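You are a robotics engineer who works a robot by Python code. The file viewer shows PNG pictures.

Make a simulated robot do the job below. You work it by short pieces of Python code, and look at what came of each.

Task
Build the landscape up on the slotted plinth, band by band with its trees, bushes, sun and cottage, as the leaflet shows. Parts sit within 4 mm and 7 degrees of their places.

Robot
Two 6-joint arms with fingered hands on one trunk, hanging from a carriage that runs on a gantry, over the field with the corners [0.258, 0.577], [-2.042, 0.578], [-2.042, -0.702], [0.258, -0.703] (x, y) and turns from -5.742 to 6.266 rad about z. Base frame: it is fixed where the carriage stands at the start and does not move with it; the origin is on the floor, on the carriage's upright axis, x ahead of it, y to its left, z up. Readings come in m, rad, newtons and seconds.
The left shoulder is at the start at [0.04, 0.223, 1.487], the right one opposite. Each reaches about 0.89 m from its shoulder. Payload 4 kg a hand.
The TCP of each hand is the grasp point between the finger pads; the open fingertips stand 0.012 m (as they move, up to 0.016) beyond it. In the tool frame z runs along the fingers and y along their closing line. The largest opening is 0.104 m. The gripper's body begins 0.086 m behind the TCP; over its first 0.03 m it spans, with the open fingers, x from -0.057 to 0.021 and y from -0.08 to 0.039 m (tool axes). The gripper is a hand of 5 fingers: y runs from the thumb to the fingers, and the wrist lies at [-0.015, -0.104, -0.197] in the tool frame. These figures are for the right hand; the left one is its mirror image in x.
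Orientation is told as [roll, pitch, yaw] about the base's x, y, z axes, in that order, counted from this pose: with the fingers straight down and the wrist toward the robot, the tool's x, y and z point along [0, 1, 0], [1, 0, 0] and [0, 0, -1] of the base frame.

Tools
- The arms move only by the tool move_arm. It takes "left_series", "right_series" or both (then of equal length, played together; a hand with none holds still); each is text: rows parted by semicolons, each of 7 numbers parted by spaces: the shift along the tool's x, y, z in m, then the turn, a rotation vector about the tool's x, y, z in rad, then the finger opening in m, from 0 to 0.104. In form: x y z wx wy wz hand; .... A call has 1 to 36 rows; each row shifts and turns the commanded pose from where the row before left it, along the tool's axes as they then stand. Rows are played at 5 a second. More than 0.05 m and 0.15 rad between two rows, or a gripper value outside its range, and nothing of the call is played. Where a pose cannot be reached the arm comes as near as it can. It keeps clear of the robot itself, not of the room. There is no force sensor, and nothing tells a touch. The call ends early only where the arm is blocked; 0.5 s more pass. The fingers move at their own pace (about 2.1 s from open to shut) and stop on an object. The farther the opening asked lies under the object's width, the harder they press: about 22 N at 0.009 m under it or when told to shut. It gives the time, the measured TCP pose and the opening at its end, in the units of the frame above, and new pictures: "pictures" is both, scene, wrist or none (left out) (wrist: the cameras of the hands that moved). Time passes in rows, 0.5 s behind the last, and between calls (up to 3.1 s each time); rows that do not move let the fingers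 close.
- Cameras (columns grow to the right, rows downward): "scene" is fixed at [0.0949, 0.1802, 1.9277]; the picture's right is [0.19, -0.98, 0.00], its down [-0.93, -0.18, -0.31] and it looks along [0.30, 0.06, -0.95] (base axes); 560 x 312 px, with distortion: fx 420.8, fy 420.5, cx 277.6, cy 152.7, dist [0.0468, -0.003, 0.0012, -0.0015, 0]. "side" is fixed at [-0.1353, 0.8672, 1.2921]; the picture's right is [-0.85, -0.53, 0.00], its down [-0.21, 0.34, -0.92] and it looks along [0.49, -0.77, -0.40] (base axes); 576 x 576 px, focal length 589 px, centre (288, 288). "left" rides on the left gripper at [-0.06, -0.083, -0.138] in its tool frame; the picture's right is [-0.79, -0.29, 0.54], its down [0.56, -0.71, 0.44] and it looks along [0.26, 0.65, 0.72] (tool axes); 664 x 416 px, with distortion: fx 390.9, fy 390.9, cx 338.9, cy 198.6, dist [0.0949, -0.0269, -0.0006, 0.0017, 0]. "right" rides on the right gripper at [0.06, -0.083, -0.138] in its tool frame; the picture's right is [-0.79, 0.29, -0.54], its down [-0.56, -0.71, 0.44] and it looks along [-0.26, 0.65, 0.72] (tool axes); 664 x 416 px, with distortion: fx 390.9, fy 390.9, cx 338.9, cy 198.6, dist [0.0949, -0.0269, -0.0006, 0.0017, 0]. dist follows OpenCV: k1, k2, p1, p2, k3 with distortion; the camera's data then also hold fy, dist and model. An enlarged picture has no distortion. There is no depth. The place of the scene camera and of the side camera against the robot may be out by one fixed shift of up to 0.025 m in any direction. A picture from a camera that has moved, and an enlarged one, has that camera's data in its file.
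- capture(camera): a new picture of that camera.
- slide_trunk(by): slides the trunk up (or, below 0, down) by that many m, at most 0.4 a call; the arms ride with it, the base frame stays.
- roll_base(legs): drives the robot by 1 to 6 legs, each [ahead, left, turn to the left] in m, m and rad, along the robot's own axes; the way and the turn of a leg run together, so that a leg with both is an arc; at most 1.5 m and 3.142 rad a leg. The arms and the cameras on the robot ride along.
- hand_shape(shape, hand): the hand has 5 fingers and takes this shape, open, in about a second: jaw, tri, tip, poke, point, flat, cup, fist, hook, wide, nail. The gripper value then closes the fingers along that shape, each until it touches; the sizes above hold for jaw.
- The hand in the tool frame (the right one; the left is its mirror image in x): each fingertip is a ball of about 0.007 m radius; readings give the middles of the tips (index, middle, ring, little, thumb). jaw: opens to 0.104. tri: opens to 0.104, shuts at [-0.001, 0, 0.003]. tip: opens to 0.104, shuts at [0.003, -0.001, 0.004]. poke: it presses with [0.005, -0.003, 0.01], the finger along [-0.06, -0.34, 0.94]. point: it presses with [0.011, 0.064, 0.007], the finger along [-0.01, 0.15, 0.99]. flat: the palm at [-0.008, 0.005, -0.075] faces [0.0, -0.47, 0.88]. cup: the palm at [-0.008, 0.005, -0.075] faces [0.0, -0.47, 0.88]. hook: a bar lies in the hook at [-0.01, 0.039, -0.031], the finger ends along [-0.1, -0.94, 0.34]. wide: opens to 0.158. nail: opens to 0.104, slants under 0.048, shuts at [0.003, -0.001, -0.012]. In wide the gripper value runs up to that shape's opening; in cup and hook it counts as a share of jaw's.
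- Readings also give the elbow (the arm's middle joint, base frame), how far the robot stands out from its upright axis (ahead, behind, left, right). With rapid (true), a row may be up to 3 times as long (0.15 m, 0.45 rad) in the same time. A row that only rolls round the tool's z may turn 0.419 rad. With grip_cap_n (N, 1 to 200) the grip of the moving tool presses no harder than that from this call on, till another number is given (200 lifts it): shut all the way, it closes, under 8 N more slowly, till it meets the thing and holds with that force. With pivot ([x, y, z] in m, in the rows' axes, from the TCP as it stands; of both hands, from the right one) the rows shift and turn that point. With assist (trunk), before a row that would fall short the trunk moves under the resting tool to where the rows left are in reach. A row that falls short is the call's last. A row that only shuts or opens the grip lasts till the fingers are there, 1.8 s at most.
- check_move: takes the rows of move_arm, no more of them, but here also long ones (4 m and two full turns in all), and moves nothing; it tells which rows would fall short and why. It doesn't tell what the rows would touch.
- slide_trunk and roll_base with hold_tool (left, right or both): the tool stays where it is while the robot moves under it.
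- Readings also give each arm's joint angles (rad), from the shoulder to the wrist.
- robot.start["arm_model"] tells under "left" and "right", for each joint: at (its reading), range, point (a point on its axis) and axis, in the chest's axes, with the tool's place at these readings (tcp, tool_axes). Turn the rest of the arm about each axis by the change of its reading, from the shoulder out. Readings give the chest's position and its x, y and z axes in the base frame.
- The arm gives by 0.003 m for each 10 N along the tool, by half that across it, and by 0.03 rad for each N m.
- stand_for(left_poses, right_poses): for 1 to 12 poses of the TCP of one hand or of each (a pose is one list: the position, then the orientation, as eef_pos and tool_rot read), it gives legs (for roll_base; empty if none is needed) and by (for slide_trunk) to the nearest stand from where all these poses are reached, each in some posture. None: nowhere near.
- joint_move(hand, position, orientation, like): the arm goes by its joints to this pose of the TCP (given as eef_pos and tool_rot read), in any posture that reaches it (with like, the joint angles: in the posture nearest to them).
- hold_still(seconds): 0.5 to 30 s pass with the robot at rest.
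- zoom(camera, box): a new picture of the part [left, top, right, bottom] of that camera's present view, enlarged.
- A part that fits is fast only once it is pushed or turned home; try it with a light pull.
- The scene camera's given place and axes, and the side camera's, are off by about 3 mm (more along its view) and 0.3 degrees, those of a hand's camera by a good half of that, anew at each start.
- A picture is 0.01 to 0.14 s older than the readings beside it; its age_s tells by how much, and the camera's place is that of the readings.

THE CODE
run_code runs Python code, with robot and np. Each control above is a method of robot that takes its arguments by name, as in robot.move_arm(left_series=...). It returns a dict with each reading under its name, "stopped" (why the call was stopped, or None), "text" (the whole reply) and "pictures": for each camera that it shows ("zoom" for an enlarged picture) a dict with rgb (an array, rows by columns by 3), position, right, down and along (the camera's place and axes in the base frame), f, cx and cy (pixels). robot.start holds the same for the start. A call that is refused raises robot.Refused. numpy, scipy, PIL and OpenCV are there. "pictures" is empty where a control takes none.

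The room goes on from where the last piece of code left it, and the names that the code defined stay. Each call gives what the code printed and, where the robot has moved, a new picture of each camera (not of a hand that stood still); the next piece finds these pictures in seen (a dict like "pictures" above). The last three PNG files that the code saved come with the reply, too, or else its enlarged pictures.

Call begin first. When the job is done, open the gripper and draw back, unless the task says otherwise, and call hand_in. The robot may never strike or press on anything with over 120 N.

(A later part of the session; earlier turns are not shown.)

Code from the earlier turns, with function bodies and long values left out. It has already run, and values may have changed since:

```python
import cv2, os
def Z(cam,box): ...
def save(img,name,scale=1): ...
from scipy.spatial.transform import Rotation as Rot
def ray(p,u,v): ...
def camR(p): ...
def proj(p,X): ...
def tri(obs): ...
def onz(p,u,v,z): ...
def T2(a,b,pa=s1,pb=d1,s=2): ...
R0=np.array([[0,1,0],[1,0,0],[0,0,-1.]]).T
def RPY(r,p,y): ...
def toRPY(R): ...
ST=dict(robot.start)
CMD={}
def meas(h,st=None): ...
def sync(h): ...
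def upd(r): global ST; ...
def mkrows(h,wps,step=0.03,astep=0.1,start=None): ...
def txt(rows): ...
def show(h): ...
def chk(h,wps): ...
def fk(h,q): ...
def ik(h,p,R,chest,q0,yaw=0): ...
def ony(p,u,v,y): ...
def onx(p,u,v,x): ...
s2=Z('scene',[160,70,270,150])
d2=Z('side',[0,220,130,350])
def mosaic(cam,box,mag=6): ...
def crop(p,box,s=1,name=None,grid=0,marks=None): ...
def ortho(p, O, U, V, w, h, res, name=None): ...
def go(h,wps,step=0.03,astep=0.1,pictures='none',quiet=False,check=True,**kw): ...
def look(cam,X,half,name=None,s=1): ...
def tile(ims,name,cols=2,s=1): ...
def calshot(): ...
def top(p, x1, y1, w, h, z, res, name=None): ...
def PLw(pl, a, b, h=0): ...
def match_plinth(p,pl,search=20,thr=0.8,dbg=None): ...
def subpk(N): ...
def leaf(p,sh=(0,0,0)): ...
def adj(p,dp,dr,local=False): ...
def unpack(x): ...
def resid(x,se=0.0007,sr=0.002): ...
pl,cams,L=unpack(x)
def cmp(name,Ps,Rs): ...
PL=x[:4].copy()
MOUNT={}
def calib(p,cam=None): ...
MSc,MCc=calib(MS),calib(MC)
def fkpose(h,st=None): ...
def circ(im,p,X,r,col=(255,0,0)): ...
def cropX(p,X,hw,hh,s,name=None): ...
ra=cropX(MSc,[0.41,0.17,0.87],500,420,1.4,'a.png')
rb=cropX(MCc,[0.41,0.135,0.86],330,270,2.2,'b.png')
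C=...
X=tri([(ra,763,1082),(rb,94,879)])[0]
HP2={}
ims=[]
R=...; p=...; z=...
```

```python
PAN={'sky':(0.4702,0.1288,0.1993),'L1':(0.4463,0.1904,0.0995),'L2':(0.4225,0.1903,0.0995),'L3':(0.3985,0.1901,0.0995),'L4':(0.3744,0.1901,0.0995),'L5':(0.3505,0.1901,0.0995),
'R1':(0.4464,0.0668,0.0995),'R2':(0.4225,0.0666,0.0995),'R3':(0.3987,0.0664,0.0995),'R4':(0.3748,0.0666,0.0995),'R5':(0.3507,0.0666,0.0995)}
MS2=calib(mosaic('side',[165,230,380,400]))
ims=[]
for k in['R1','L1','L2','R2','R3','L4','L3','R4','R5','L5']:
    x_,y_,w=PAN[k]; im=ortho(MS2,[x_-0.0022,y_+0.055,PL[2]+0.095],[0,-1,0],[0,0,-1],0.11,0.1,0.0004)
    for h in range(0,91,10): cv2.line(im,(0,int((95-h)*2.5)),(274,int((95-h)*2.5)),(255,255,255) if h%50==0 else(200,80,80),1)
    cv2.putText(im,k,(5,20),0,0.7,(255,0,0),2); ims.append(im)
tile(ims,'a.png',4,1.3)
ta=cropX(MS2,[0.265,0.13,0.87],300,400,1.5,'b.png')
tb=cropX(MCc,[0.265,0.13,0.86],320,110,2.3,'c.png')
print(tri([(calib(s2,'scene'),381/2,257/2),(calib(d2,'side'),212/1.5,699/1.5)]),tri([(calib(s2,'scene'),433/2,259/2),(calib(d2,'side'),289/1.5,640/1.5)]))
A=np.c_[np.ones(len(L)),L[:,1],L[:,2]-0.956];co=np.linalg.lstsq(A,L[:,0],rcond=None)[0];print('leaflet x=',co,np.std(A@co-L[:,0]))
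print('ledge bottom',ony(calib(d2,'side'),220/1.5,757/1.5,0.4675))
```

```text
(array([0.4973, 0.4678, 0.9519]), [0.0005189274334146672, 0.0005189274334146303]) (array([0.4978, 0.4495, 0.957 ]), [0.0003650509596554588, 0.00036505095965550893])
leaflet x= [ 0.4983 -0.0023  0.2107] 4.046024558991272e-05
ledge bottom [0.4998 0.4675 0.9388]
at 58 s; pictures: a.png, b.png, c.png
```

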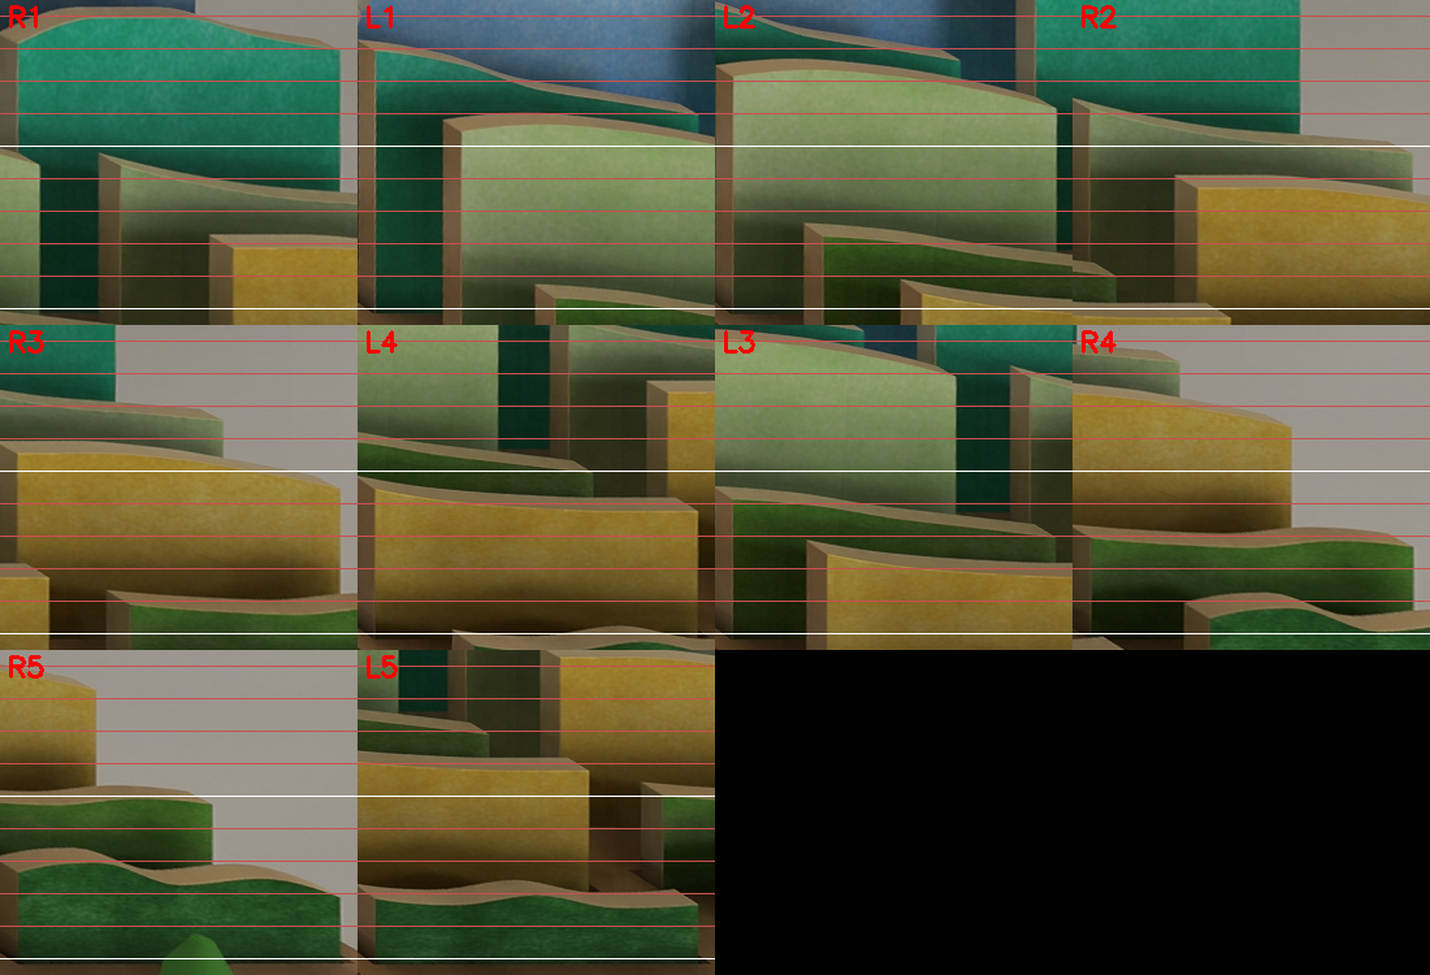

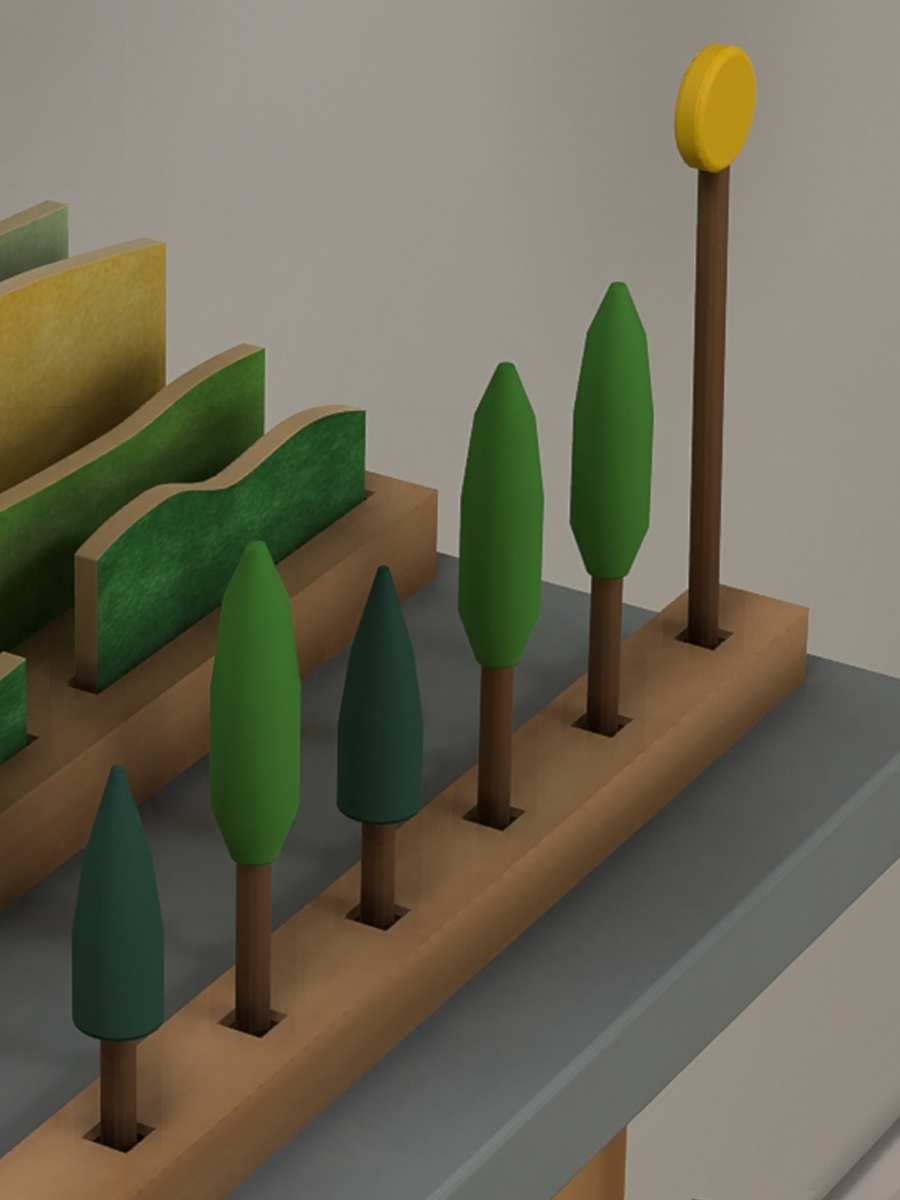

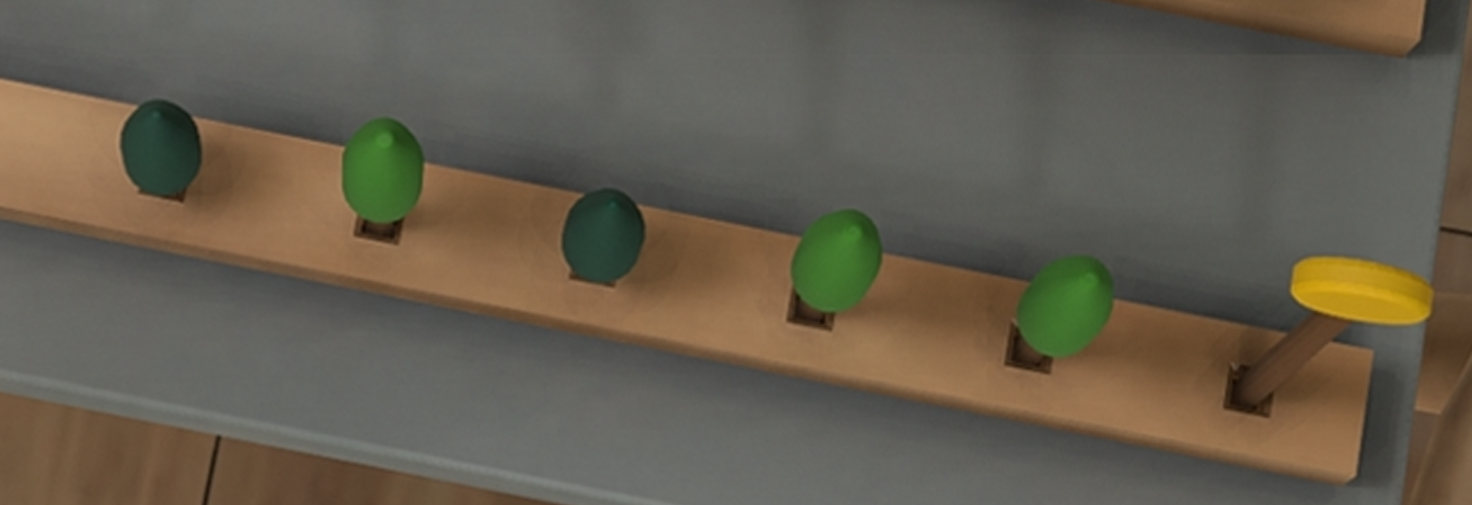

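```python
TT={'firA':((117,768),(159,115),(119,1135)),'popA':((258,545),(385,140),(253,1022)),'firB':((384,568),(612,204),(378,914)),'popB':((505,365),(852,233),(494,817)),'popC':((618,285),(1091,280),(602,724)),'sun':((716,108),(1362,290),(705,636))}
for k,(a,b,c) in TT.items():
    X,e=tri([(ta,*a),(tb,*b)]); print(k,X*1000,round(e[0]*1000,2),'hole',onz(ta,*c,PL[2])*1000)
print('holes',tri([(ta,705,636),(tb,1249,390)]),tri([(ta,602,724),(tb,1029,347)]),tri([(ta,808,608),(tb,1356,475)]))
d=lambda p,X:(np.array(X)-p['position'])@camR(p)[:,2]/p['f']*1000
print('mm/px',d(ta,[0.265,0.17,0.86]),d(ta,[0.265,0.21,0.85]),d(ta,[0.265,0.03,0.9]),d(tb,[0.265,0.03,0.92]))
PROF={'R1':[81.7,89.5,89.5,83,79.4],'L1':[79.5,75,68,64,59.6],'L2':[71.1,73.3,72.5,68,61.8],'R2':[61.7,55,51.5,49.5,48],'R3':[55.3,56,54,49.5,44.4],'L4':[44.4,40.5,38.5,38,37.6],'L3':[41.5,39.5,35.5,32.5,29.7],'R4':[29.9,28,27,28.5,26.5],'R5':[26.6,29.3,23,24,18.7],'L5':[18.7,17,19.3,16,16.7],'sky':[115.6,123,126,123,115.6]}
im=ortho(MS2,[0.4681,0.235,PL[2]+0.14],[0,-1,0],[0,0,-1],0.215,0.15,0.0002)
for h in range(0,141,10): cv2.line(im,(0,int((140-h)*5)),(1074,int((140-h)*5)),(255,255,255) if h%50==0 else(200,80,80),1)
save(im,'a.png')
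im=ortho(MS2,[0.265,0.235,PL[2]+0.13],[0,-1,0],[0,0,-1],0.225,0.15,0.0002)
for h in range(-20,131,10): cv2.line(im,(0,int((130-h)*5)),(1124,int((130-h)*5)),(255,255,255) if h%50==0 else(200,80,80),1)
save(im,'b.png')
```

```text
firA [264.879  237.3711 886.0974] 0.16 hole [260.7571 243.7956 822.8011]
popA [264.5141 195.9522 908.3863] 0.05 hole [260.6956 202.5128 822.8011]
firB [264.8216 154.2519 886.5533] 0.13 hole [261.0834 160.3697 822.8011]
popB [264.7329 112.5741 908.6488] 0.19 hole [260.8901 119.4189 822.8011]
popC [264.9344  70.1326 908.3193] 0.21 hole [261.1971  77.7579 822.8011]
sun [268.87    25.9789 927.3303] 0.13 hole [261.3765  35.5635 822.8011]
holes (array([0.2651, 0.0284, 0.8187]), [0.0001764601016445603, 0.0001764601016445976]) (array([0.265 , 0.0705, 0.8184]), [8.273025799414051e-05, 8.27302579942048e-05]) (array([0.2536, 0.0062, 0.8184]), [1.5752691316242544e-05, 1.5752691316200118e-05])
mm/px 0.17047654163247214 0.16537654777396857 0.187954250610727 0.172732480535202
at 58 s; pictures: a.png, b.png
```

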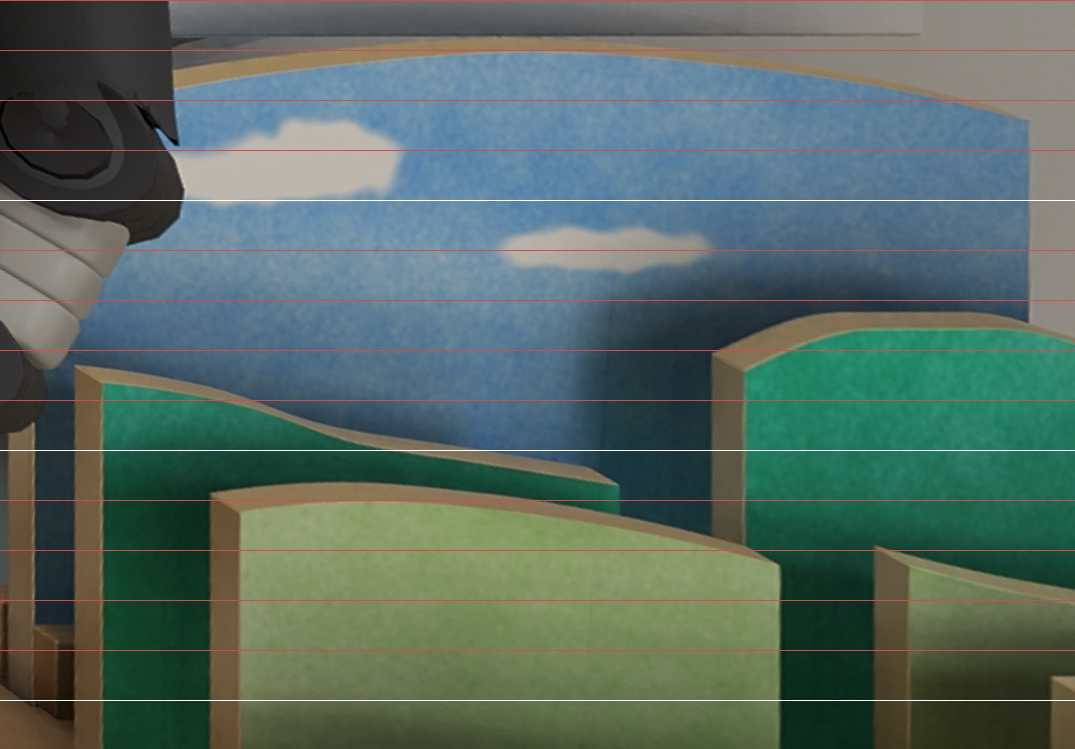

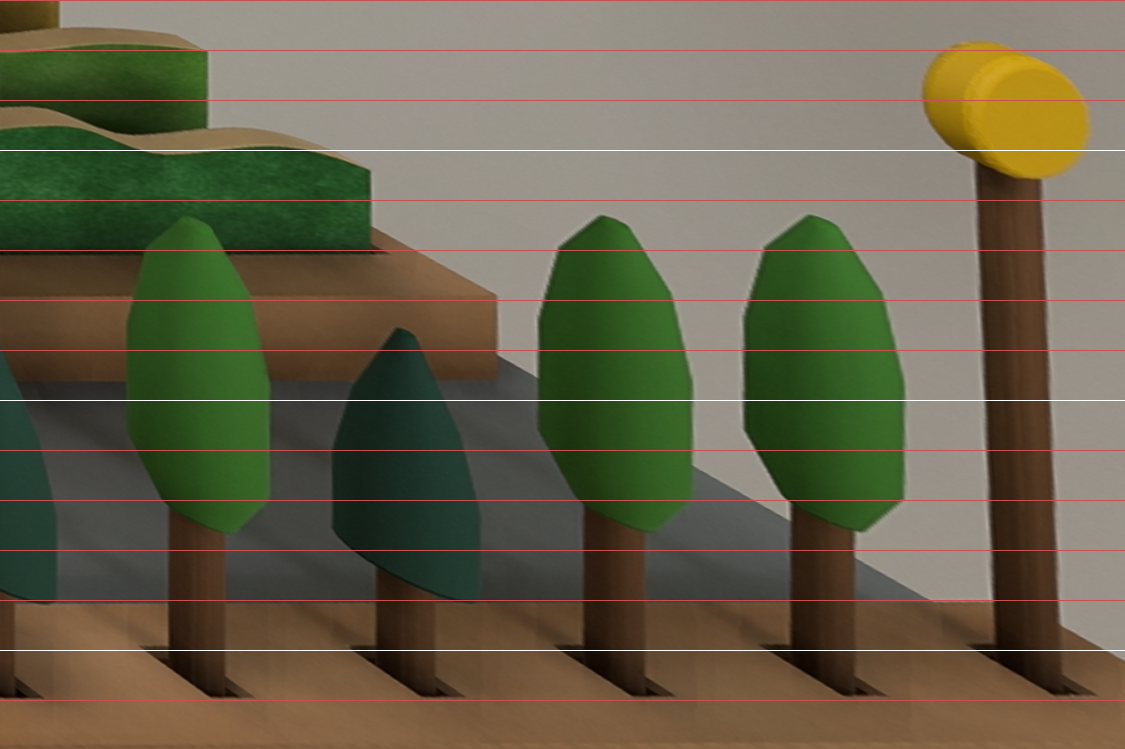

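```python
PROF['sky']=[115.6,126.2,129.7,126.2,115.6]
def chain(pts,n=4):
    out=[]
    for a,b in zip(pts[:-1],pts[1:]):
        for t in np.linspace(0,1,n+1): out.append(np.array(a)*(1-t)+np.array(b)*t)
    return out
def handsph(d=0,shape='tip',h='left'):
    S={}
    S['index']=chain([(-6.3,9+d,3.7,7),(-7.5,17.5+1.2*d,-11,7.2),(-9,25+0.9*d,-32,8.2),(-11,33,-78,9.5)])
    if shape=='tip': S['middle']=chain([(10,35,-78,9.5),(10,33.6,-31,8.2),(10,3,-30,7.5),(10,-3,-47,7)])
    else: S['middle']=chain([(10,35,-78,9.5),(10,40.2+0.8*d,-31,8.2),(10,24.4+d,-5.5,7.5),(10,9+d,3.7,7)])
    S['ring']=chain([(31,30,-82,9.5),(28,27,-36,8),(26,-2,-39,7.2),(26,-7,-56,7)])
    S['little']=chain([(50,22,-87,9),(45,18,-48.5,8),(42,-4,-50,7),(41,-10,-62,7)])
    S['thumb']=chain([(0,-9.3-d,3,7.5),(-1,-18-d,-18.5,9.5),(-3,-29-0.5*d,-51,12),(-5,-27,-95,17)])
    S['palm']=chain([(-8,25,-88,14),(-5,-45,-135,22)])+chain([(45,15,-95,14),(35,-45,-135,22)])+chain([(15,-55,-140,36),(15,-104,-197,55)])
    S['cam']=[np.array([-60,-83,-138,27.])]
    names=sum([[k]*len(v) for k,v in S.items()],[]); A=np.vstack([np.array(v) for v in S.values()])/1000
    if h=='right': A[:,0]*=-1
    return names,A
def sdbox(X,lo,hi):
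    q=np.maximum(np.array(lo)-X,X-np.array(hi)); return np.linalg.norm(np.maximum(q,0),axis=1)+np.minimum(q.max(1),0)
def sdpanel(X,k):
    x_,y_,w=PAN[k]; t=np.clip((y_+w/2-X[:,1])/w,0,1); top_=PL[2]+np.interp(t,np.linspace(0,1,5),PROF[k])/1000
    q=np.c_[abs(X[:,0]-x_)-0.0022,abs(X[:,1]-y_)-w/2,X[:,2]-top_]
    return np.linalg.norm(np.maximum(q,0),axis=1)+np.minimum(q.max(1),0)
# pegs: (x,y,z of the stem's foot), kind
SHAPE={'pop':[(0,3),(39,3),(40,4),(51,7.6),(76,7.6),(93,5),(100,1.5)],'fir':[(0,3),(30,3),(30.5,7.6),(48,7.6),(64,5),(78,1)],'sun':[(0,3),(110,3),(115,9),(122,12),(130,9),(134,2)],'bush':[(0,3),(12,3),(13,7.5),(26,7.5),(32,4)]}
ZF=0.8085
PEG={'firA':(0.2648,0.2378,ZF,'fir'),'popA':(0.2647,0.196,ZF,'pop'),'firB':(0.2648,0.1542,ZF,'fir'),'popB':(0.2648,0.1125,ZF,'pop'),'popC':(0.2649,0.0703,ZF,'pop'),'sun':(0.267,0.027,ZF,'sun'),'bushA':(0.264,0.403,ZF,'bush'),'bushB':(0.24,0.37,0.807,'bush')}
def sdpeg(X,k):
    x_,y_,z_,kind=PEG[k]; S=np.array(SHAPE[kind])/1000; hs=np.linspace(0,S[-1,0],60); rs=np.interp(hs,S[:,0],S[:,1])
    rho=np.hypot(X[:,0]-x_,X[:,1]-y_)
    return np.min(np.hypot(np.maximum(rho[:,None]-rs,0),X[:,2:3]-z_-hs),axis=1)
BOX={'ledge':((0.4965,0.008,0.937),(0.6,0.469,0.953)),'plinth':((0.3095,0.266,0.80),(0.480,0.4863,0.8228)),'rack':((0.336,0.007,0.80),(0.485,0.25,0.8228)),'strip':((0.2535,0.006,0.80),(0.277,0.465,0.8186)),'table':((0.222,0,0.78),(0.6,1.2,0.807)),'cup':((0.45,0.505,0.8),(0.50,0.56,0.875)),'pans':((0.24,0.505,0.8),(0.44,0.75,0.825)),'cottage':((0.265,0.455,0.8),(0.305,0.495,0.828)),'wall':((0.59,-2,0),(1,2,3))}
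def clear(p,R,d=0,ex=(),shape='tip',h='left',lim=0.012):
    names,A=handsph(d,shape,h); X=p+A[:,:3]@R.T; D={}
    for k in PAN: D[k]=sdpanel(X,k)
    for k in PEG: D[k]=sdpeg(X,k)
    for k,(lo,hi) in BOX.items(): D[k]=sdbox(X,lo,hi)
    D['leaflet']=np.where(X[:,2]>0.95,(0.4975+0.2107*(X[:,2]-0.956)-X[:,0])*0.978,1)
    out={}
    for k,v in D.items():
        if k in ex: continue
        v=v-A[:,3]; i=v.argmin()
        if v[i]<lim: out[k]=(round(v[i]*1000,1),names[i])
    return out
def Ry(a): return Rot.from_euler('y',a).as_matrix()
def Rz(a): return Rot.from_euler('z',a).as_matrix()
def Rx(a): return Rot.from_euler('x',a).as_matrix()
rad=np.radians
PC=np.array([-0.003,0,0.0033])   # pinch centre in the tool frame
def pinch(X,pitch,yaw=18,roll=0):
    R=Ry(-rad(pitch))@Rx(rad(roll))@Rz(rad(yaw))@R0
    return np.array(X)-R@PC,R
for th in(15,20,25,30):
    print(th,[clear(*pinch([0.4702,0.1288,0.9445+dz],th),d) for d,dz in((3,0),(0,0),(0,0.03))])
qn=[0.016,0.728,0,1.48,0.771,-0.876,-0.068]
for ch in([-0.152,-0.118,1.487],[-0.152,-0.2,1.487],[-0.12,-0.2,1.44]):
  for X,th,yw in(([0.47,0.129,0.945],22,18),([0.466,0.376,0.945],22,18),([0.446,0.067,0.9],15,18),([0.35,0.067,0.84],15,18),([0.35,0.43,0.84],15,18),([0.265,0.028,0.91],45,108),([0.454,0.314,0.91],45,108),([0.265,0.07,0.875],15,108),([0.405,0.45,0.875],15,108)):
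    q,e,mg,sv=ik('left',*pinch(X,th,yw),ch,qn); print(ch,X,q,'e%.3f m%.2f s%.3f'%(e,mg,sv))
```

```text
15 [{'sky': (np.float64(2.6), 'thumb'), 'ledge': (np.float64(4.9), 'index'), 'leaflet': (np.float64(4.5), 'index')}, {'sky': (np.float64(-0.2), 'thumb'), 'ledge': (np.float64(7.7), 'index'), 'leaflet': (np.float64(6.7), 'middle')}, {}]
20 [{'sky': (np.float64(2.3), 'thumb'), 'ledge': (np.float64(6.2), 'index'), 'leaflet': (np.float64(6.5), 'index')}, {'sky': (np.float64(-0.4), 'thumb'), 'ledge': (np.float64(8.8), 'index'), 'leaflet': (np.float64(9.1), 'index')}, {}]
25 [{'sky': (np.float64(1.9), 'thumb'), 'ledge': (np.float64(7.3), 'index'), 'leaflet': (np.float64(7.5), 'index')}, {'sky': (np.float64(-0.7), 'thumb'), 'ledge': (np.float64(10.0), 'index'), 'leaflet': (np.float64(9.9), 'index')}, {'sky': (np.float64(11.9), 'thumb')}]
30 [{'sky': (np.float64(1.4), 'thumb'), 'ledge': (np.float64(8.3), 'index'), 'leaflet': (np.float64(7.8), 'index')}, {'sky': (np.float64(-1.1), 'thumb'), 'ledge': (np.float64(10.8), 'index'), 'leaflet': (np.float64(10.8), 'index')}, {'sky': (np.float64(11.0), 'thumb')}]
[-0.152, -0.118, 1.487] [0.47, 0.129, 0.945] [ 0.2272 -0.0829  0.      1.1028 -0.6864 -0.3942  0.8415] e0.000 m0.32 s0.031
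[-0.152, -0.118, 1.487] [0.466, 0.376, 0.945] [ 0.3376  0.3629  0.      0.9501  0.336  -0.3079  0.1554] e0.000 m0.76 s0.033
[-0.152, -0.118, 1.487] [0.446, 0.067, 0.9] [ 0.238  -0.1837  0.      0.9649 -0.8804 -0.4371  0.9688] e0.000 m0.22 s0.034
[-0.152, -0.118, 1.487] [0.35, 0.067, 0.84] [ 0.0037 -0.1524  0.      1.0098 -1.2356 -0.2999  1.3529] e0.000 m0.25 s0.022
[-0.152, -0.118, 1.487] [0.35, 0.43, 0.84] [ 0.2299  0.4639  0.      0.7857  0.9534 -0.2261 -0.407 ] e0.000 m0.75 s0.019
[-0.152, -0.118, 1.487] [0.265, 0.028, 0.91] [-0.2295 -0.4014  0.      1.231  -1.5208 -0.8007  2.9499] e0.029 m0.00 s0.061
[-0.152, -0.118, 1.487] [0.454, 0.314, 0.91] [ 0.375   0.108   0.      0.741  -0.7942 -0.7422  2.623 ] e0.000 m0.38 s0.052
[-0.152, -0.118, 1.487] [0.265, 0.07, 0.875] [ 0.0439 -0.386   0.      1.1461 -1.0339 -1.3532  2.3129] e0.000 m0.02 s0.092
[-0.152, -0.118, 1.487] [0.405, 0.45, 0.875] [ 0.7488  0.2879  0.      0.0824 -0.5723 -0.7372  2.1878] e0.018 m0.05 s0.000
[-0.152, -0.2, 1.487] [0.47, 0.129, 0.945] [ 0.2385  0.0677  0.      1.1168 -0.3787 -0.382   0.6549] e0.000 m0.47 s0.035
[-0.152, -0.2, 1.487] [0.466, 0.376, 0.945] [ 0.5361  0.5035  0.      0.6387  1.0363 -0.3069 -0.5331] e0.000 m0.60 s0.019
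[-0.152, -0.2, 1.487] [0.446, 0.067, 0.9] [ 0.2339 -0.048   0.      1.0287 -0.5615 -0.4329  0.7429] e0.000 m0.35 s0.036
[-0.152, -0.2, 1.487] [0.35, 0.067, 0.84] [ 0.0015 -0.0236  0.      1.0588 -0.8722 -0.2653  1.0898] e0.000 m0.38 s0.018
[-0.152, -0.2, 1.487] [0.35, 0.43, 0.84] [ 0.4682  0.5977  0.      0.3867  1.6453 -0.3178 -1.167 ] e0.022 m0.35 s0.000
[-0.152, -0.2, 1.487] [0.265, 0.028, 0.91] [-0.2393 -0.3307  0.      1.4032 -1.235  -0.8801  2.6818] e0.000 m0.07 s0.066
[-0.152, -0.2, 1.487] [0.454, 0.314, 0.91] [ 0.458   0.2357  0.      0.5564 -0.7154 -0.5919  2.6067] e0.000 m0.40 s0.039
[-0.152, -0.2, 1.487] [0.265, 0.07, 0.875] [ 0.0265 -0.2306  0.      1.2491 -0.8674 -1.353   2.2045] e0.000 m0.17 s0.097
[-0.152, -0.2, 1.487] [0.405, 0.45, 0.875] [ 0.7236  0.3947  0.      0.1    -0.4887 -0.6251  2.0908] e0.047 m0.07 s0.000
[-0.12, -0.2, 1.44] [0.47, 0.129, 0.945] [ 0.1151  0.0771  0.      1.4522 -0.252  -0.586   0.5256] e0.000 m0.48 s0.058
[-0.12, -0.2, 1.44] [0.466, 0.376, 0.945] [ 0.2547  0.5721  0.      1.0942  0.6308 -0.4053  0.0523] e0.000 m0.97 s0.039
[-0.12, -0.2, 1.44] [0.446, 0.067, 0.9] [ 0.1023 -0.07    0.      1.3852 -0.4073 -0.6333  0.5377] e0.000 m0.33 s0.058
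[-0.12, -0.2, 1.44] [0.35, 0.067, 0.84] [-0.144  -0.0645  0.      1.4281 -0.5331 -0.4442  0.6868] e0.000 m0.34 s0.038
[-0.12, -0.2, 1.44] [0.35, 0.43, 0.84] [ 0.1508  0.6615  0.      0.87    1.2398 -0.325  -0.5234] e0.000 m0.84 s0.022
[-0.12, -0.2, 1.44] [0.265, 0.028, 0.91] [-0.3696 -0.4014  0.      1.6436 -1.2061 -0.8674  2.5189] e0.006 m0.00 s0.064
[-0.12, -0.2, 1.44] [0.454, 0.314, 0.91] [ 0.2473  0.2699  0.      1.0565 -0.4764 -0.8464  2.3732] e0.000 m0.63 s0.070
[-0.12, -0.2, 1.44] [0.265, 0.07, 0.875] [-0.0901 -0.2828  0.      1.5207 -0.9003 -1.4388  2.0674] e0.000 m0.12 s0.103
[-0.12, -0.2, 1.44] [0.405, 0.45, 0.875] [ 0.7748  0.4229  0.      0.114  -0.409  -0.7569  1.9682] e0.005 m0.08 s0.000
at 58 s; pictures: none, as the robot has not moved
```

```python
for ch in([-0.12,-0.16,1.36],[-0.15,-0.16,1.30],[-0.10,-0.16,1.30]):
  for X,th,yw in(([0.47,0.129,0.98],15,18),([0.466,0.376,0.945],15,18),([0.442,0.33,0.88],25,18),([0.446,0.067,0.9],15,18),([0.35,0.067,0.84],15,18),([0.35,0.43,0.84],15,18),([0.265,0.028,0.91],45,108),([0.454,0.314,0.91],45,108),([0.265,0.07,0.875],15,108),([0.405,0.45,0.875],15,108)):
    q,e,mg,sv=ik('left',*pinch(X,th,yw),ch,qn); print(ch,X,q,'e%.3f m%.2f s%.3f'%(e,mg,sv),'elbow',fk('left',q)[2][3]+ch)
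```

```text
[-0.12, -0.16, 1.36] [0.47, 0.129, 0.98] [ 0.2356 -0.0333  0.      1.7701 -0.2368 -1.129   0.3361] e0.000 m0.37 s0.095 elbow [0.0297 0.0515 1.0327]
[-0.12, -0.16, 1.36] [0.466, 0.376, 0.945] [ 0.2198  0.6075  0.      1.4401  0.4148 -0.7998  0.3322] e0.000 m1.01 s0.076 elbow [0.0111 0.2594 1.0909]
[-0.12, -0.16, 1.36] [0.442, 0.33, 0.88] [ 0.0366  0.475   0.      1.4201  0.1674 -0.428   0.503 ] e0.000 m0.88 s0.049 elbow [-0.0386  0.2203  1.0553]
[-0.12, -0.16, 1.36] [0.446, 0.067, 0.9] [ 0.1091 -0.2048  0.      1.6364 -0.4383 -0.8723  0.3956] e0.000 m0.20 s0.078 elbow [-0.0132 -0.007   1.0284]
[-0.12, -0.16, 1.36] [0.35, 0.067, 0.84] [-0.1778 -0.2247  0.      1.7402 -0.4722 -0.686   0.4257] e0.000 m0.18 s0.063 elbow [-0.1095 -0.0136  1.0245]
[-0.12, -0.16, 1.36] [0.35, 0.43, 0.84] [-0.1276  0.7276  0.      1.3648  0.5598 -0.4025  0.3449] e0.000 m1.02 s0.042 elbow [-0.0827  0.2918  1.1013]
[-0.12, -0.16, 1.36] [0.265, 0.028, 0.91] [-0.4651 -0.4014  0.      1.7616 -1.3121 -0.6508  2.5751] e0.072 m0.00 s0.049 elbow [-0.195  -0.0714  1.0634]
[-0.12, -0.16, 1.36] [0.454, 0.314, 0.91] [ 0.2032  0.2315  0.      1.4145 -0.4322 -1.1403  2.2333] e0.000 m0.63 s0.092 elbow [0.0172 0.1419 1.0381]
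[-0.12, -0.16, 1.36] [0.265, 0.07, 0.875] [-0.0514 -0.4014  0.      1.7134 -0.972  -1.6041  1.8758] e0.018 m0.00 s0.102 elbow [-0.066  -0.0714  1.0422]
[-0.12, -0.16, 1.36] [0.405, 0.45, 0.875] [ 0.4546  0.4407  0.      0.9756 -0.2059 -1.3301  1.8279] e0.000 m0.68 s0.079 elbow [0.0838 0.2098 1.0937]
[-0.15, -0.16, 1.3] [0.47, 0.129, 0.98] [ 0.3894 -0.0334  0.      1.7595 -0.2269 -1.2695  0.3061] e0.000 m0.37 s0.098 elbow [0.0486 0.0515 0.9934]
[-0.15, -0.16, 1.3] [0.466, 0.376, 0.945] [ 0.3574  0.613   0.      1.4515  0.4283 -0.9455  0.3045] e0.000 m1.01 s0.086 elbow [0.0168 0.261  1.047 ]
[-0.15, -0.16, 1.3] [0.442, 0.33, 0.88] [ 0.1196  0.5102  0.      1.5102  0.2175 -0.5964  0.481 ] e0.000 m0.91 s0.065 elbow [-0.0441  0.231   1.0055]
[-0.15, -0.16, 1.3] [0.446, 0.067, 0.9] [ 0.2338 -0.2141  0.      1.6797 -0.4172 -1.0331  0.3395] e0.000 m0.19 s0.088 elbow [-0.0027 -0.0101  0.98  ]
[-0.15, -0.16, 1.3] [0.35, 0.067, 0.84] [-0.0765 -0.2541  0.      1.8491 -0.4305 -0.8802  0.3192] e0.000 m0.15 s0.079 elbow [-0.1053 -0.0235  0.9656]
[-0.15, -0.16, 1.3] [0.35, 0.43, 0.84] [-0.0877  0.8034  0.      1.472   0.5542 -0.5386  0.4305] e0.000 m1.04 s0.052 elbow [-0.1008  0.3106  1.0594]
[-0.15, -0.16, 1.3] [0.265, 0.028, 0.91] [-0.1698 -0.4014  0.      2.0869 -0.6884 -1.2956  1.824 ] e0.083 m0.00 s0.081 elbow [-0.1337 -0.0714  0.9827]
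[-0.15, -0.16, 1.3] [0.454, 0.314, 0.91] [ 0.32    0.2359  0.      1.4552 -0.3981 -1.2706  2.1399] e0.000 m0.64 s0.099 elbow [0.024  0.1434 0.992 ]
[-0.15, -0.16, 1.3] [0.265, 0.07, 0.875] [ 0.0946 -0.4014  0.      1.7589 -0.984  -1.764   1.7559] e0.022 m0.00 s0.101 elbow [-0.0499 -0.0714  0.9876]
[-0.15, -0.16, 1.3] [0.405, 0.45, 0.875] [ 0.5698  0.4455  0.      0.9927 -0.2164 -1.4395  1.7585] e0.000 m0.57 s0.078 elbow [0.083  0.2113 1.0549]
[-0.1, -0.16, 1.3] [0.47, 0.129, 0.98] [ 0.2664 -0.0411  0.      1.9498 -0.2271 -1.3336  0.2837] e0.000 m0.36 s0.091 elbow [0.0597 0.0489 0.9763]
[-0.1, -0.16, 1.3] [0.466, 0.376, 0.945] [ 0.1405  0.748   0.      1.6509  0.4657 -0.9146  0.4711] e0.000 m0.86 s0.083 elbow [0.0053 0.297  1.0545]
[-0.1, -0.16, 1.3] [0.442, 0.33, 0.88] [-0.071   0.5995  0.      1.6617  0.1559 -0.5669  0.6593] e0.000 m0.85 s0.064 elbow [-0.0499  0.2571  1.0145]
[-0.1, -0.16, 1.3] [0.446, 0.067, 0.9] [ 0.0997 -0.2567  0.      1.857  -0.4211 -1.06    0.2763] e0.000 m0.14 s0.087 elbow [ 0.0032 -0.0243  0.9719]
[-0.1, -0.16, 1.3] [0.35, 0.067, 0.84] [-0.2197 -0.2987  0.      1.9877 -0.4189 -0.8595  0.2569] e0.000 m0.10 s0.079 elbow [-0.1021 -0.0383  0.9725]
[-0.1, -0.16, 1.3] [0.35, 0.43, 0.84] [-0.3382  0.9286  0.      1.5807  0.4135 -0.4032  0.7366] e0.000 m0.81 s0.042 elbow [-0.0998  0.3385  1.0956]
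[-0.1, -0.16, 1.3] [0.265, 0.028, 0.91] [-0.3388 -0.4014  0.      2.2499 -0.5815 -1.2583  1.7518] e0.094 m0.00 s0.074 elbow [-0.1367 -0.0714  0.9912]
[-0.1, -0.16, 1.3] [0.454, 0.314, 0.91] [ 0.1654  0.2793  0.      1.6563 -0.3588 -1.3328  2.1575] e0.000 m0.67 s0.099 elbow [0.0243 0.1579 0.9788]
[-0.1, -0.16, 1.3] [0.265, 0.07, 0.875] [-0.0193 -0.4014  0.      1.9157 -0.9496 -1.7859  1.6862] e0.036 m0.00 s0.091 elbow [-0.0358 -0.0714  0.9828]
[-0.1, -0.16, 1.3] [0.405, 0.45, 0.875] [ 0.3647  0.523   0.      1.2731 -0.1089 -1.5452  1.7956] e0.000 m0.46 s0.089 elbow [0.0746 0.2348 1.0323]
at 58 s; pictures: none, as the robot has not moved
```

```python
upd(robot.hand_shape(shape='tip',hand='left')); CMD['left']['o']=ST['left_opening']
p,R=pinch([0.36,0.30,1.0],14)
go('left',[dict(p=p,R=R,o=0.016)])
r=upd(robot.roll_base(legs=[[0.02,-0.06,0]],hold_tool='left')); show('left')
r=upd(robot.slide_trunk(by=-0.125,hold_tool='left')); print(r['text']); show('left')
```

```text
left t=60.6 pos [0.3594 0.3023 1.0037] rpy [-0.071 -0.237  0.327] open 0.0151 | meas-cmd mm [ 1.1 -0.6  0.7] mrad [ 7.  -2.8  5.2]
left t=62.5 pos [0.3596 0.3054 1.0031] rpy [-0.074 -0.236  0.328] open 0.0159 | meas-cmd mm [1.3 2.5 0.1] mrad [ 3.9 -2.7  5.5]
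time: 65.1
left_eef_pos: [0.3596, 0.3051, 1.0034]
left_tool_rot: [-0.074, -0.236, 0.328]
left_opening: 0.0159
left_shape: tip
left_fingertips: [[-0.0065, 0.0141, 0.0035], [0.0099, -0.0035, -0.0469], [0.0256, -0.0069, -0.0541], [0.0416, -0.0095, -0.0618], [0.0, -0.0165, 0.0028]]
left_joint angles: [-0.199, 0.859, 0.0, 1.977, 0.293, -0.918, 0.827]
left_elbow: [-0.1043, 0.3052, 1.134]
right_eef_pos: [0.3516, -0.5655, 0.9127]
right_tool_rot: [0.0, 0.001, -0.006]
right_opening: 0.1036
right_shape: jaw
right_fingertips: [[0.0114, 0.0581, 0.0033], [-0.01, 0.0582, 0.0044], [-0.0311, 0.0589, 0.0005], [-0.0549, 0.0549, -0.0181], [-0.0002, -0.0597, 0.0021]]
right_joint angles: [0.005, 0.422, 0.0, 1.869, 0.36, -1.206, 0.129]
right_elbow: [-0.0631, -0.5422, 1.0471]
trunk travel left (down, up): [-0.614, 0.186]
robot x, y, heading: [-0.1355, -0.1762, -0.008]
stands out: [0.563, 0.094, 0.561, 0.448]
chest position: [-0.1321, -0.1761, 1.361]
chest axes: [[1.0, -0.0051, 0.0001], [0.0051, 1.0, 0.0], [-0.0001, 0.0, 1.0]]
left t=65.1 pos [0.3596 0.3051 1.0034] rpy [-0.074 -0.236  0.328] open 0.0159 | meas-cmd mm [1.3 2.2 0.4] mrad [ 3.9 -2.7  5.5]
at 65 s; pictures: scene, right, left, side
```

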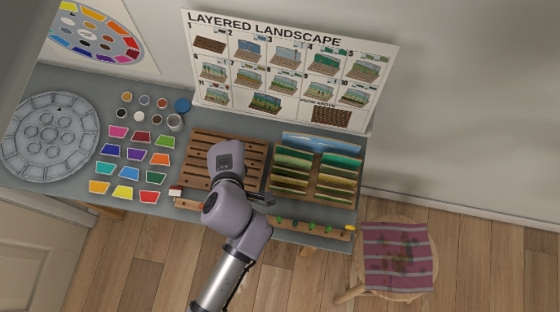

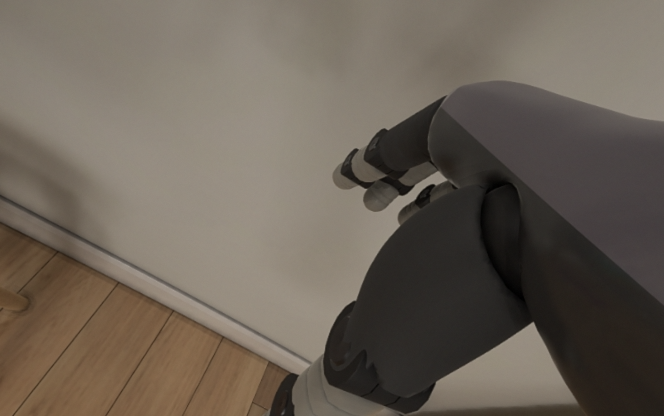

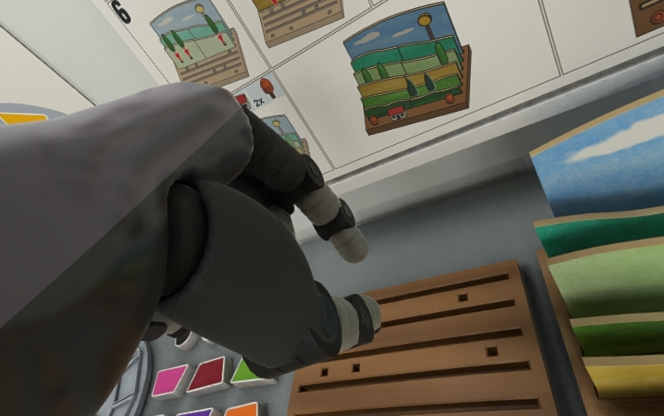

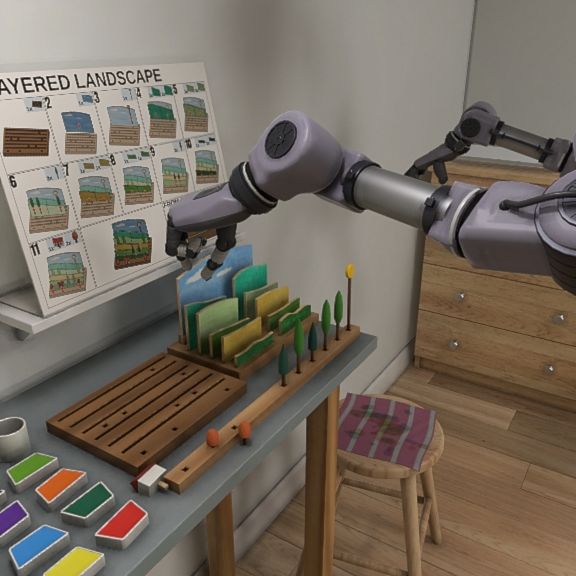

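```python
def now(h='left'):
    a,B=fkpose(h); p,R=meas(h)
    return 0.6*a+0.4*p, Rot.from_rotvec(0.3*Rot.from_matrix(R@B.T).as_rotvec()).as_matrix()@B
def resync(h='left'):
    p,R=now(h); CMD[h]['p']=p; CMD[h]['R']=R
def tips(h='left'):
    p,R=now(h); return p+np.array(ST[h+'_fingertips'])@R.T
def handcam(h='left',box=None):
    pic=dict(robot.capture(camera=h)['pictures'][h]) if box is None else dict(Z(h,box))
    pic['cx']-=0.5;pic['cy']-=0.5
    p,R=now(h); t,Rm=MOUNT[h]
    pic['position']=p+R@t; pic['right'],pic['down'],pic['along']=(R@Rm).T; pic['cam']=h
    return pic
def lookc(cam,X,half):
    if cam in('scene','side'):
        base=calib(robot.start['pictures'][cam],cam)
    else:
        base=dict(robot.start['pictures'][cam]); p,R=now(cam); t,Rm=MOUNT[cam]
        base['position']=p+R@t; base['right'],base['down'],base['along']=(R@Rm).T
    H,W=base['rgb'].shape[:2]
    u,v=proj(base,X)[0]; hw=half; hh=half*H/W
    u=min(max(u,hw),W-hw); v=min(max(v,hh),H-hh); box=[u-hw,v-hh,u+hw,v+hh]
    if cam in('scene','side'):
        z=dict(Z(cam,box)); z['cx']-=0.5; z['cy']-=0.5; z['cam']=cam; return calib(z)
    return handcam(cam,box)
def withtips(z,h='left'):
    q=dict(z); im=z['rgb'].copy(); T=tips(h)
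    for k in(0,4): circ(im,z,T[k],0.007)
    q['rgb']=im; return q
def pinfo(h='left'):
    T=tips(h); d=T[0]-T[4]; print('pinch centre',(T[0]+T[4])/2*1000,'line',d*1000,'len %.1f yaw %.1f elev %.1f'%(np.linalg.norm(d)*1000,np.degrees(np.arctan2(d[1],d[0])),np.degrees(np.arcsin(d[2]/np.linalg.norm(d)))))
resync()
p1,R=pinch([0.44,0.1288,0.995],14); p2,_=pinch([0.4702,0.1288,0.966],14)
go('left',[dict(p=p1,R=R,o=0.013),dict(p=p2,step=0.015)]); pinfo()
X=[0.4702,0.1288,0.96]
tile([withtips(lookc('side',X,48)),withtips(lookc('left',X,110)),withtips(lookc('scene',X,47))],'a.png')
```

```text
left t=68.2 pos [0.4667 0.1304 0.968 ] rpy [-0.075 -0.238  0.319] open 0.0148 | meas-cmd mm [-1.8 -1.3 -1. ] mrad [ 3.6 -5.  -3.7]
pinch centre [468.51   127.4361 964.6073] line [28.3163  2.1353  7.3144] len 29.3 yaw 4.3 elev 14.4
at 68 s; pictures: scene, left, side, a.png
```

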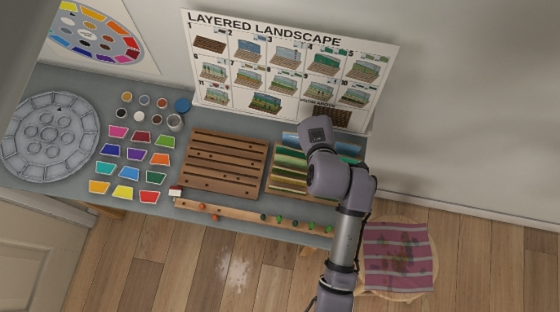

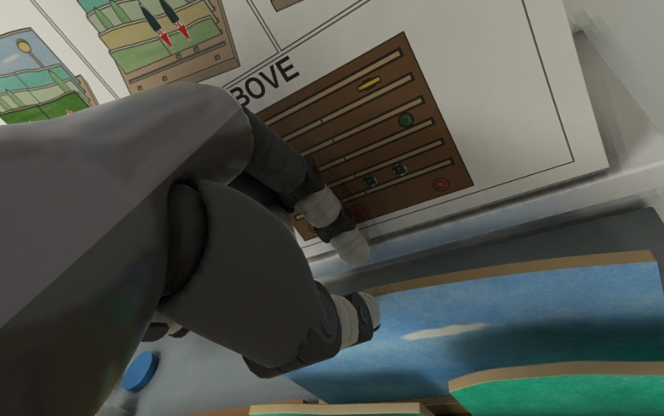

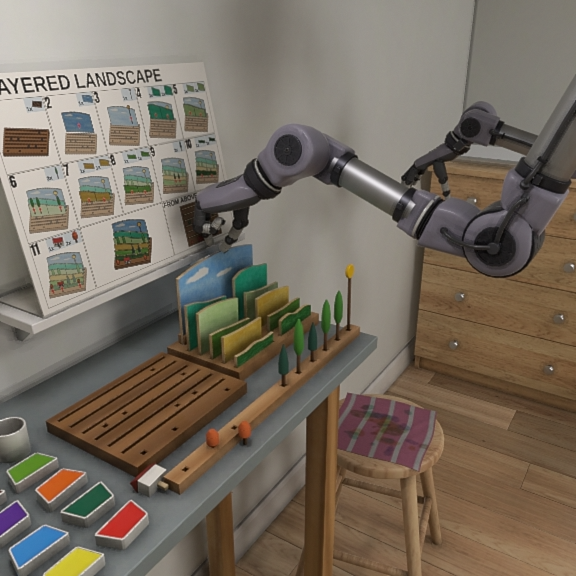

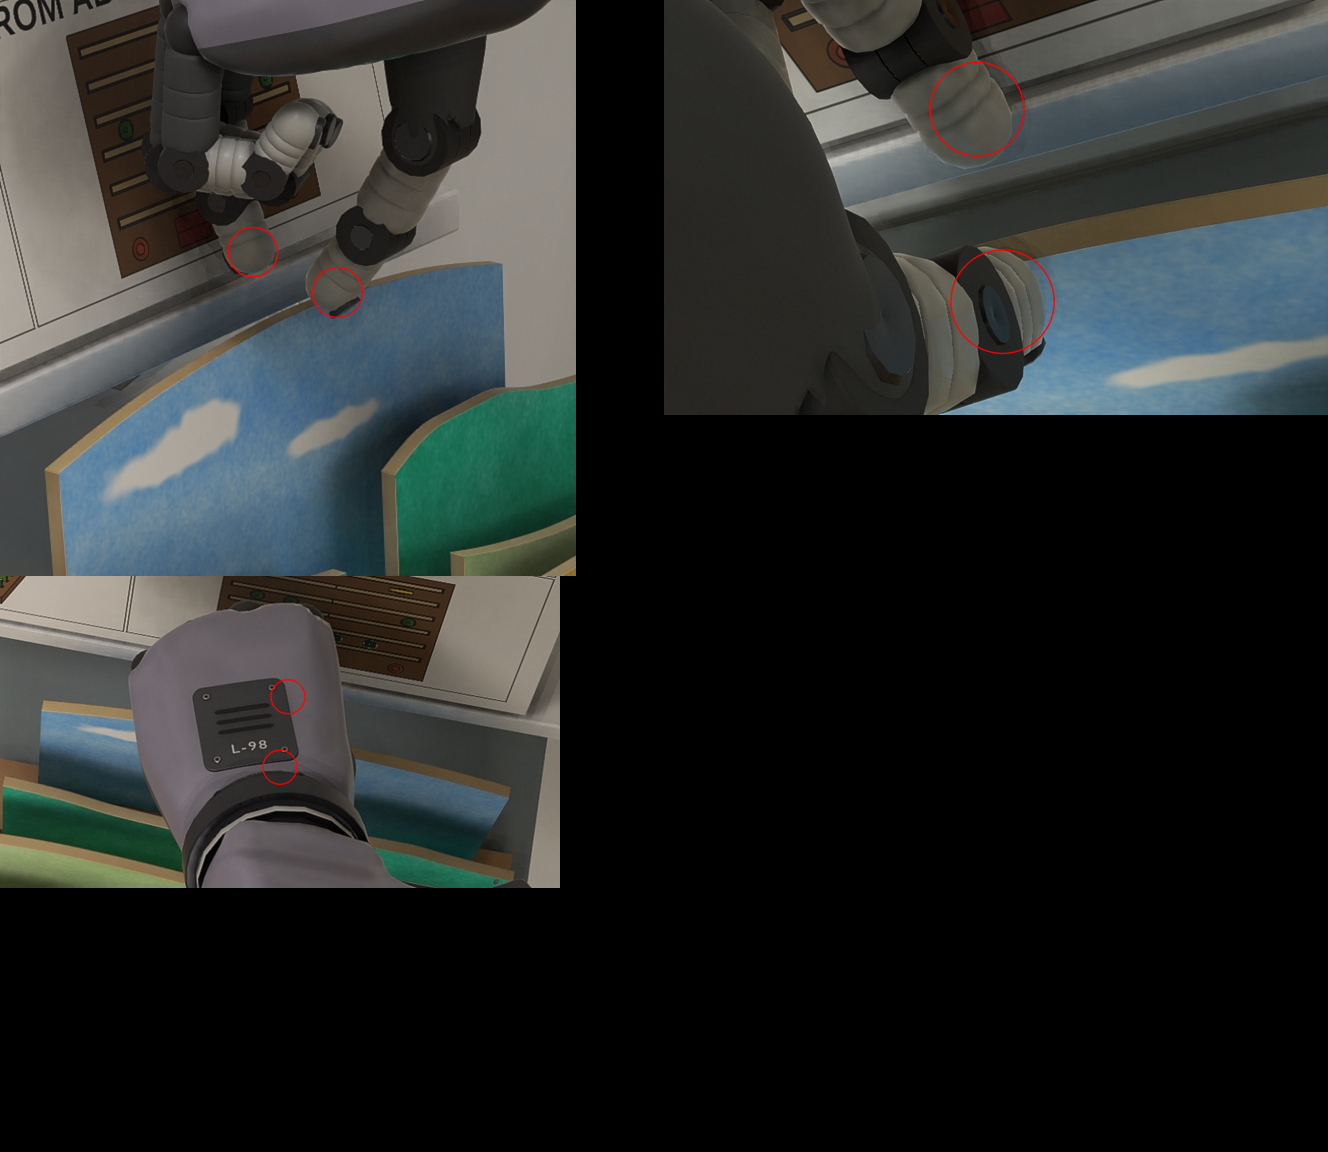

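```python
resync()
p2,R=pinch([0.4700,0.1288,0.9425],14)
go('left',[dict(p=p2,R=R,step=0.006)]); pinfo()
a=withtips(lookc('side',[0.47,0.13,0.93],48))
go('left',[dict(o=0.0,n=2)],grip_cap_n=12); pinfo(); print(ST['left_fingertips'])
b=withtips(lookc('side',[0.47,0.13,0.93],48))
tile([a,b],'a.png')
```

```text
left t=69.4 pos [0.4662 0.1322 0.9479] rpy [-0.076 -0.228  0.32 ] open 0.0148 | meas-cmd mm [-2.1  0.5  2.4] mrad [-0.5  4.2 -2.9]
pinch centre [468.1792 128.812  943.3086] line [28.3956  2.1462  6.9969] len 29.3 yaw 4.3 elev 13.8
left t=71.1 pos [0.4664 0.1318 0.9476] rpy [-0.074 -0.226  0.329] open 0.0013 | meas-cmd mm [-1.9  0.1  2.1] mrad [0.7 6.7 6.5]
pinch centre [468.114  129.4225 944.4084] line [15.4969 -2.7971  1.3118] len 15.8 yaw -10.2 elev 4.8
[[-0.006, 0.006, 0.004], [0.0101, -0.0037, -0.0534], [0.0257, -0.0067, -0.0617], [0.0423, -0.0103, -0.0657], [0.0015, -0.0077, 0.0016]]
at 71 s; pictures: scene, left, side, a.png
```

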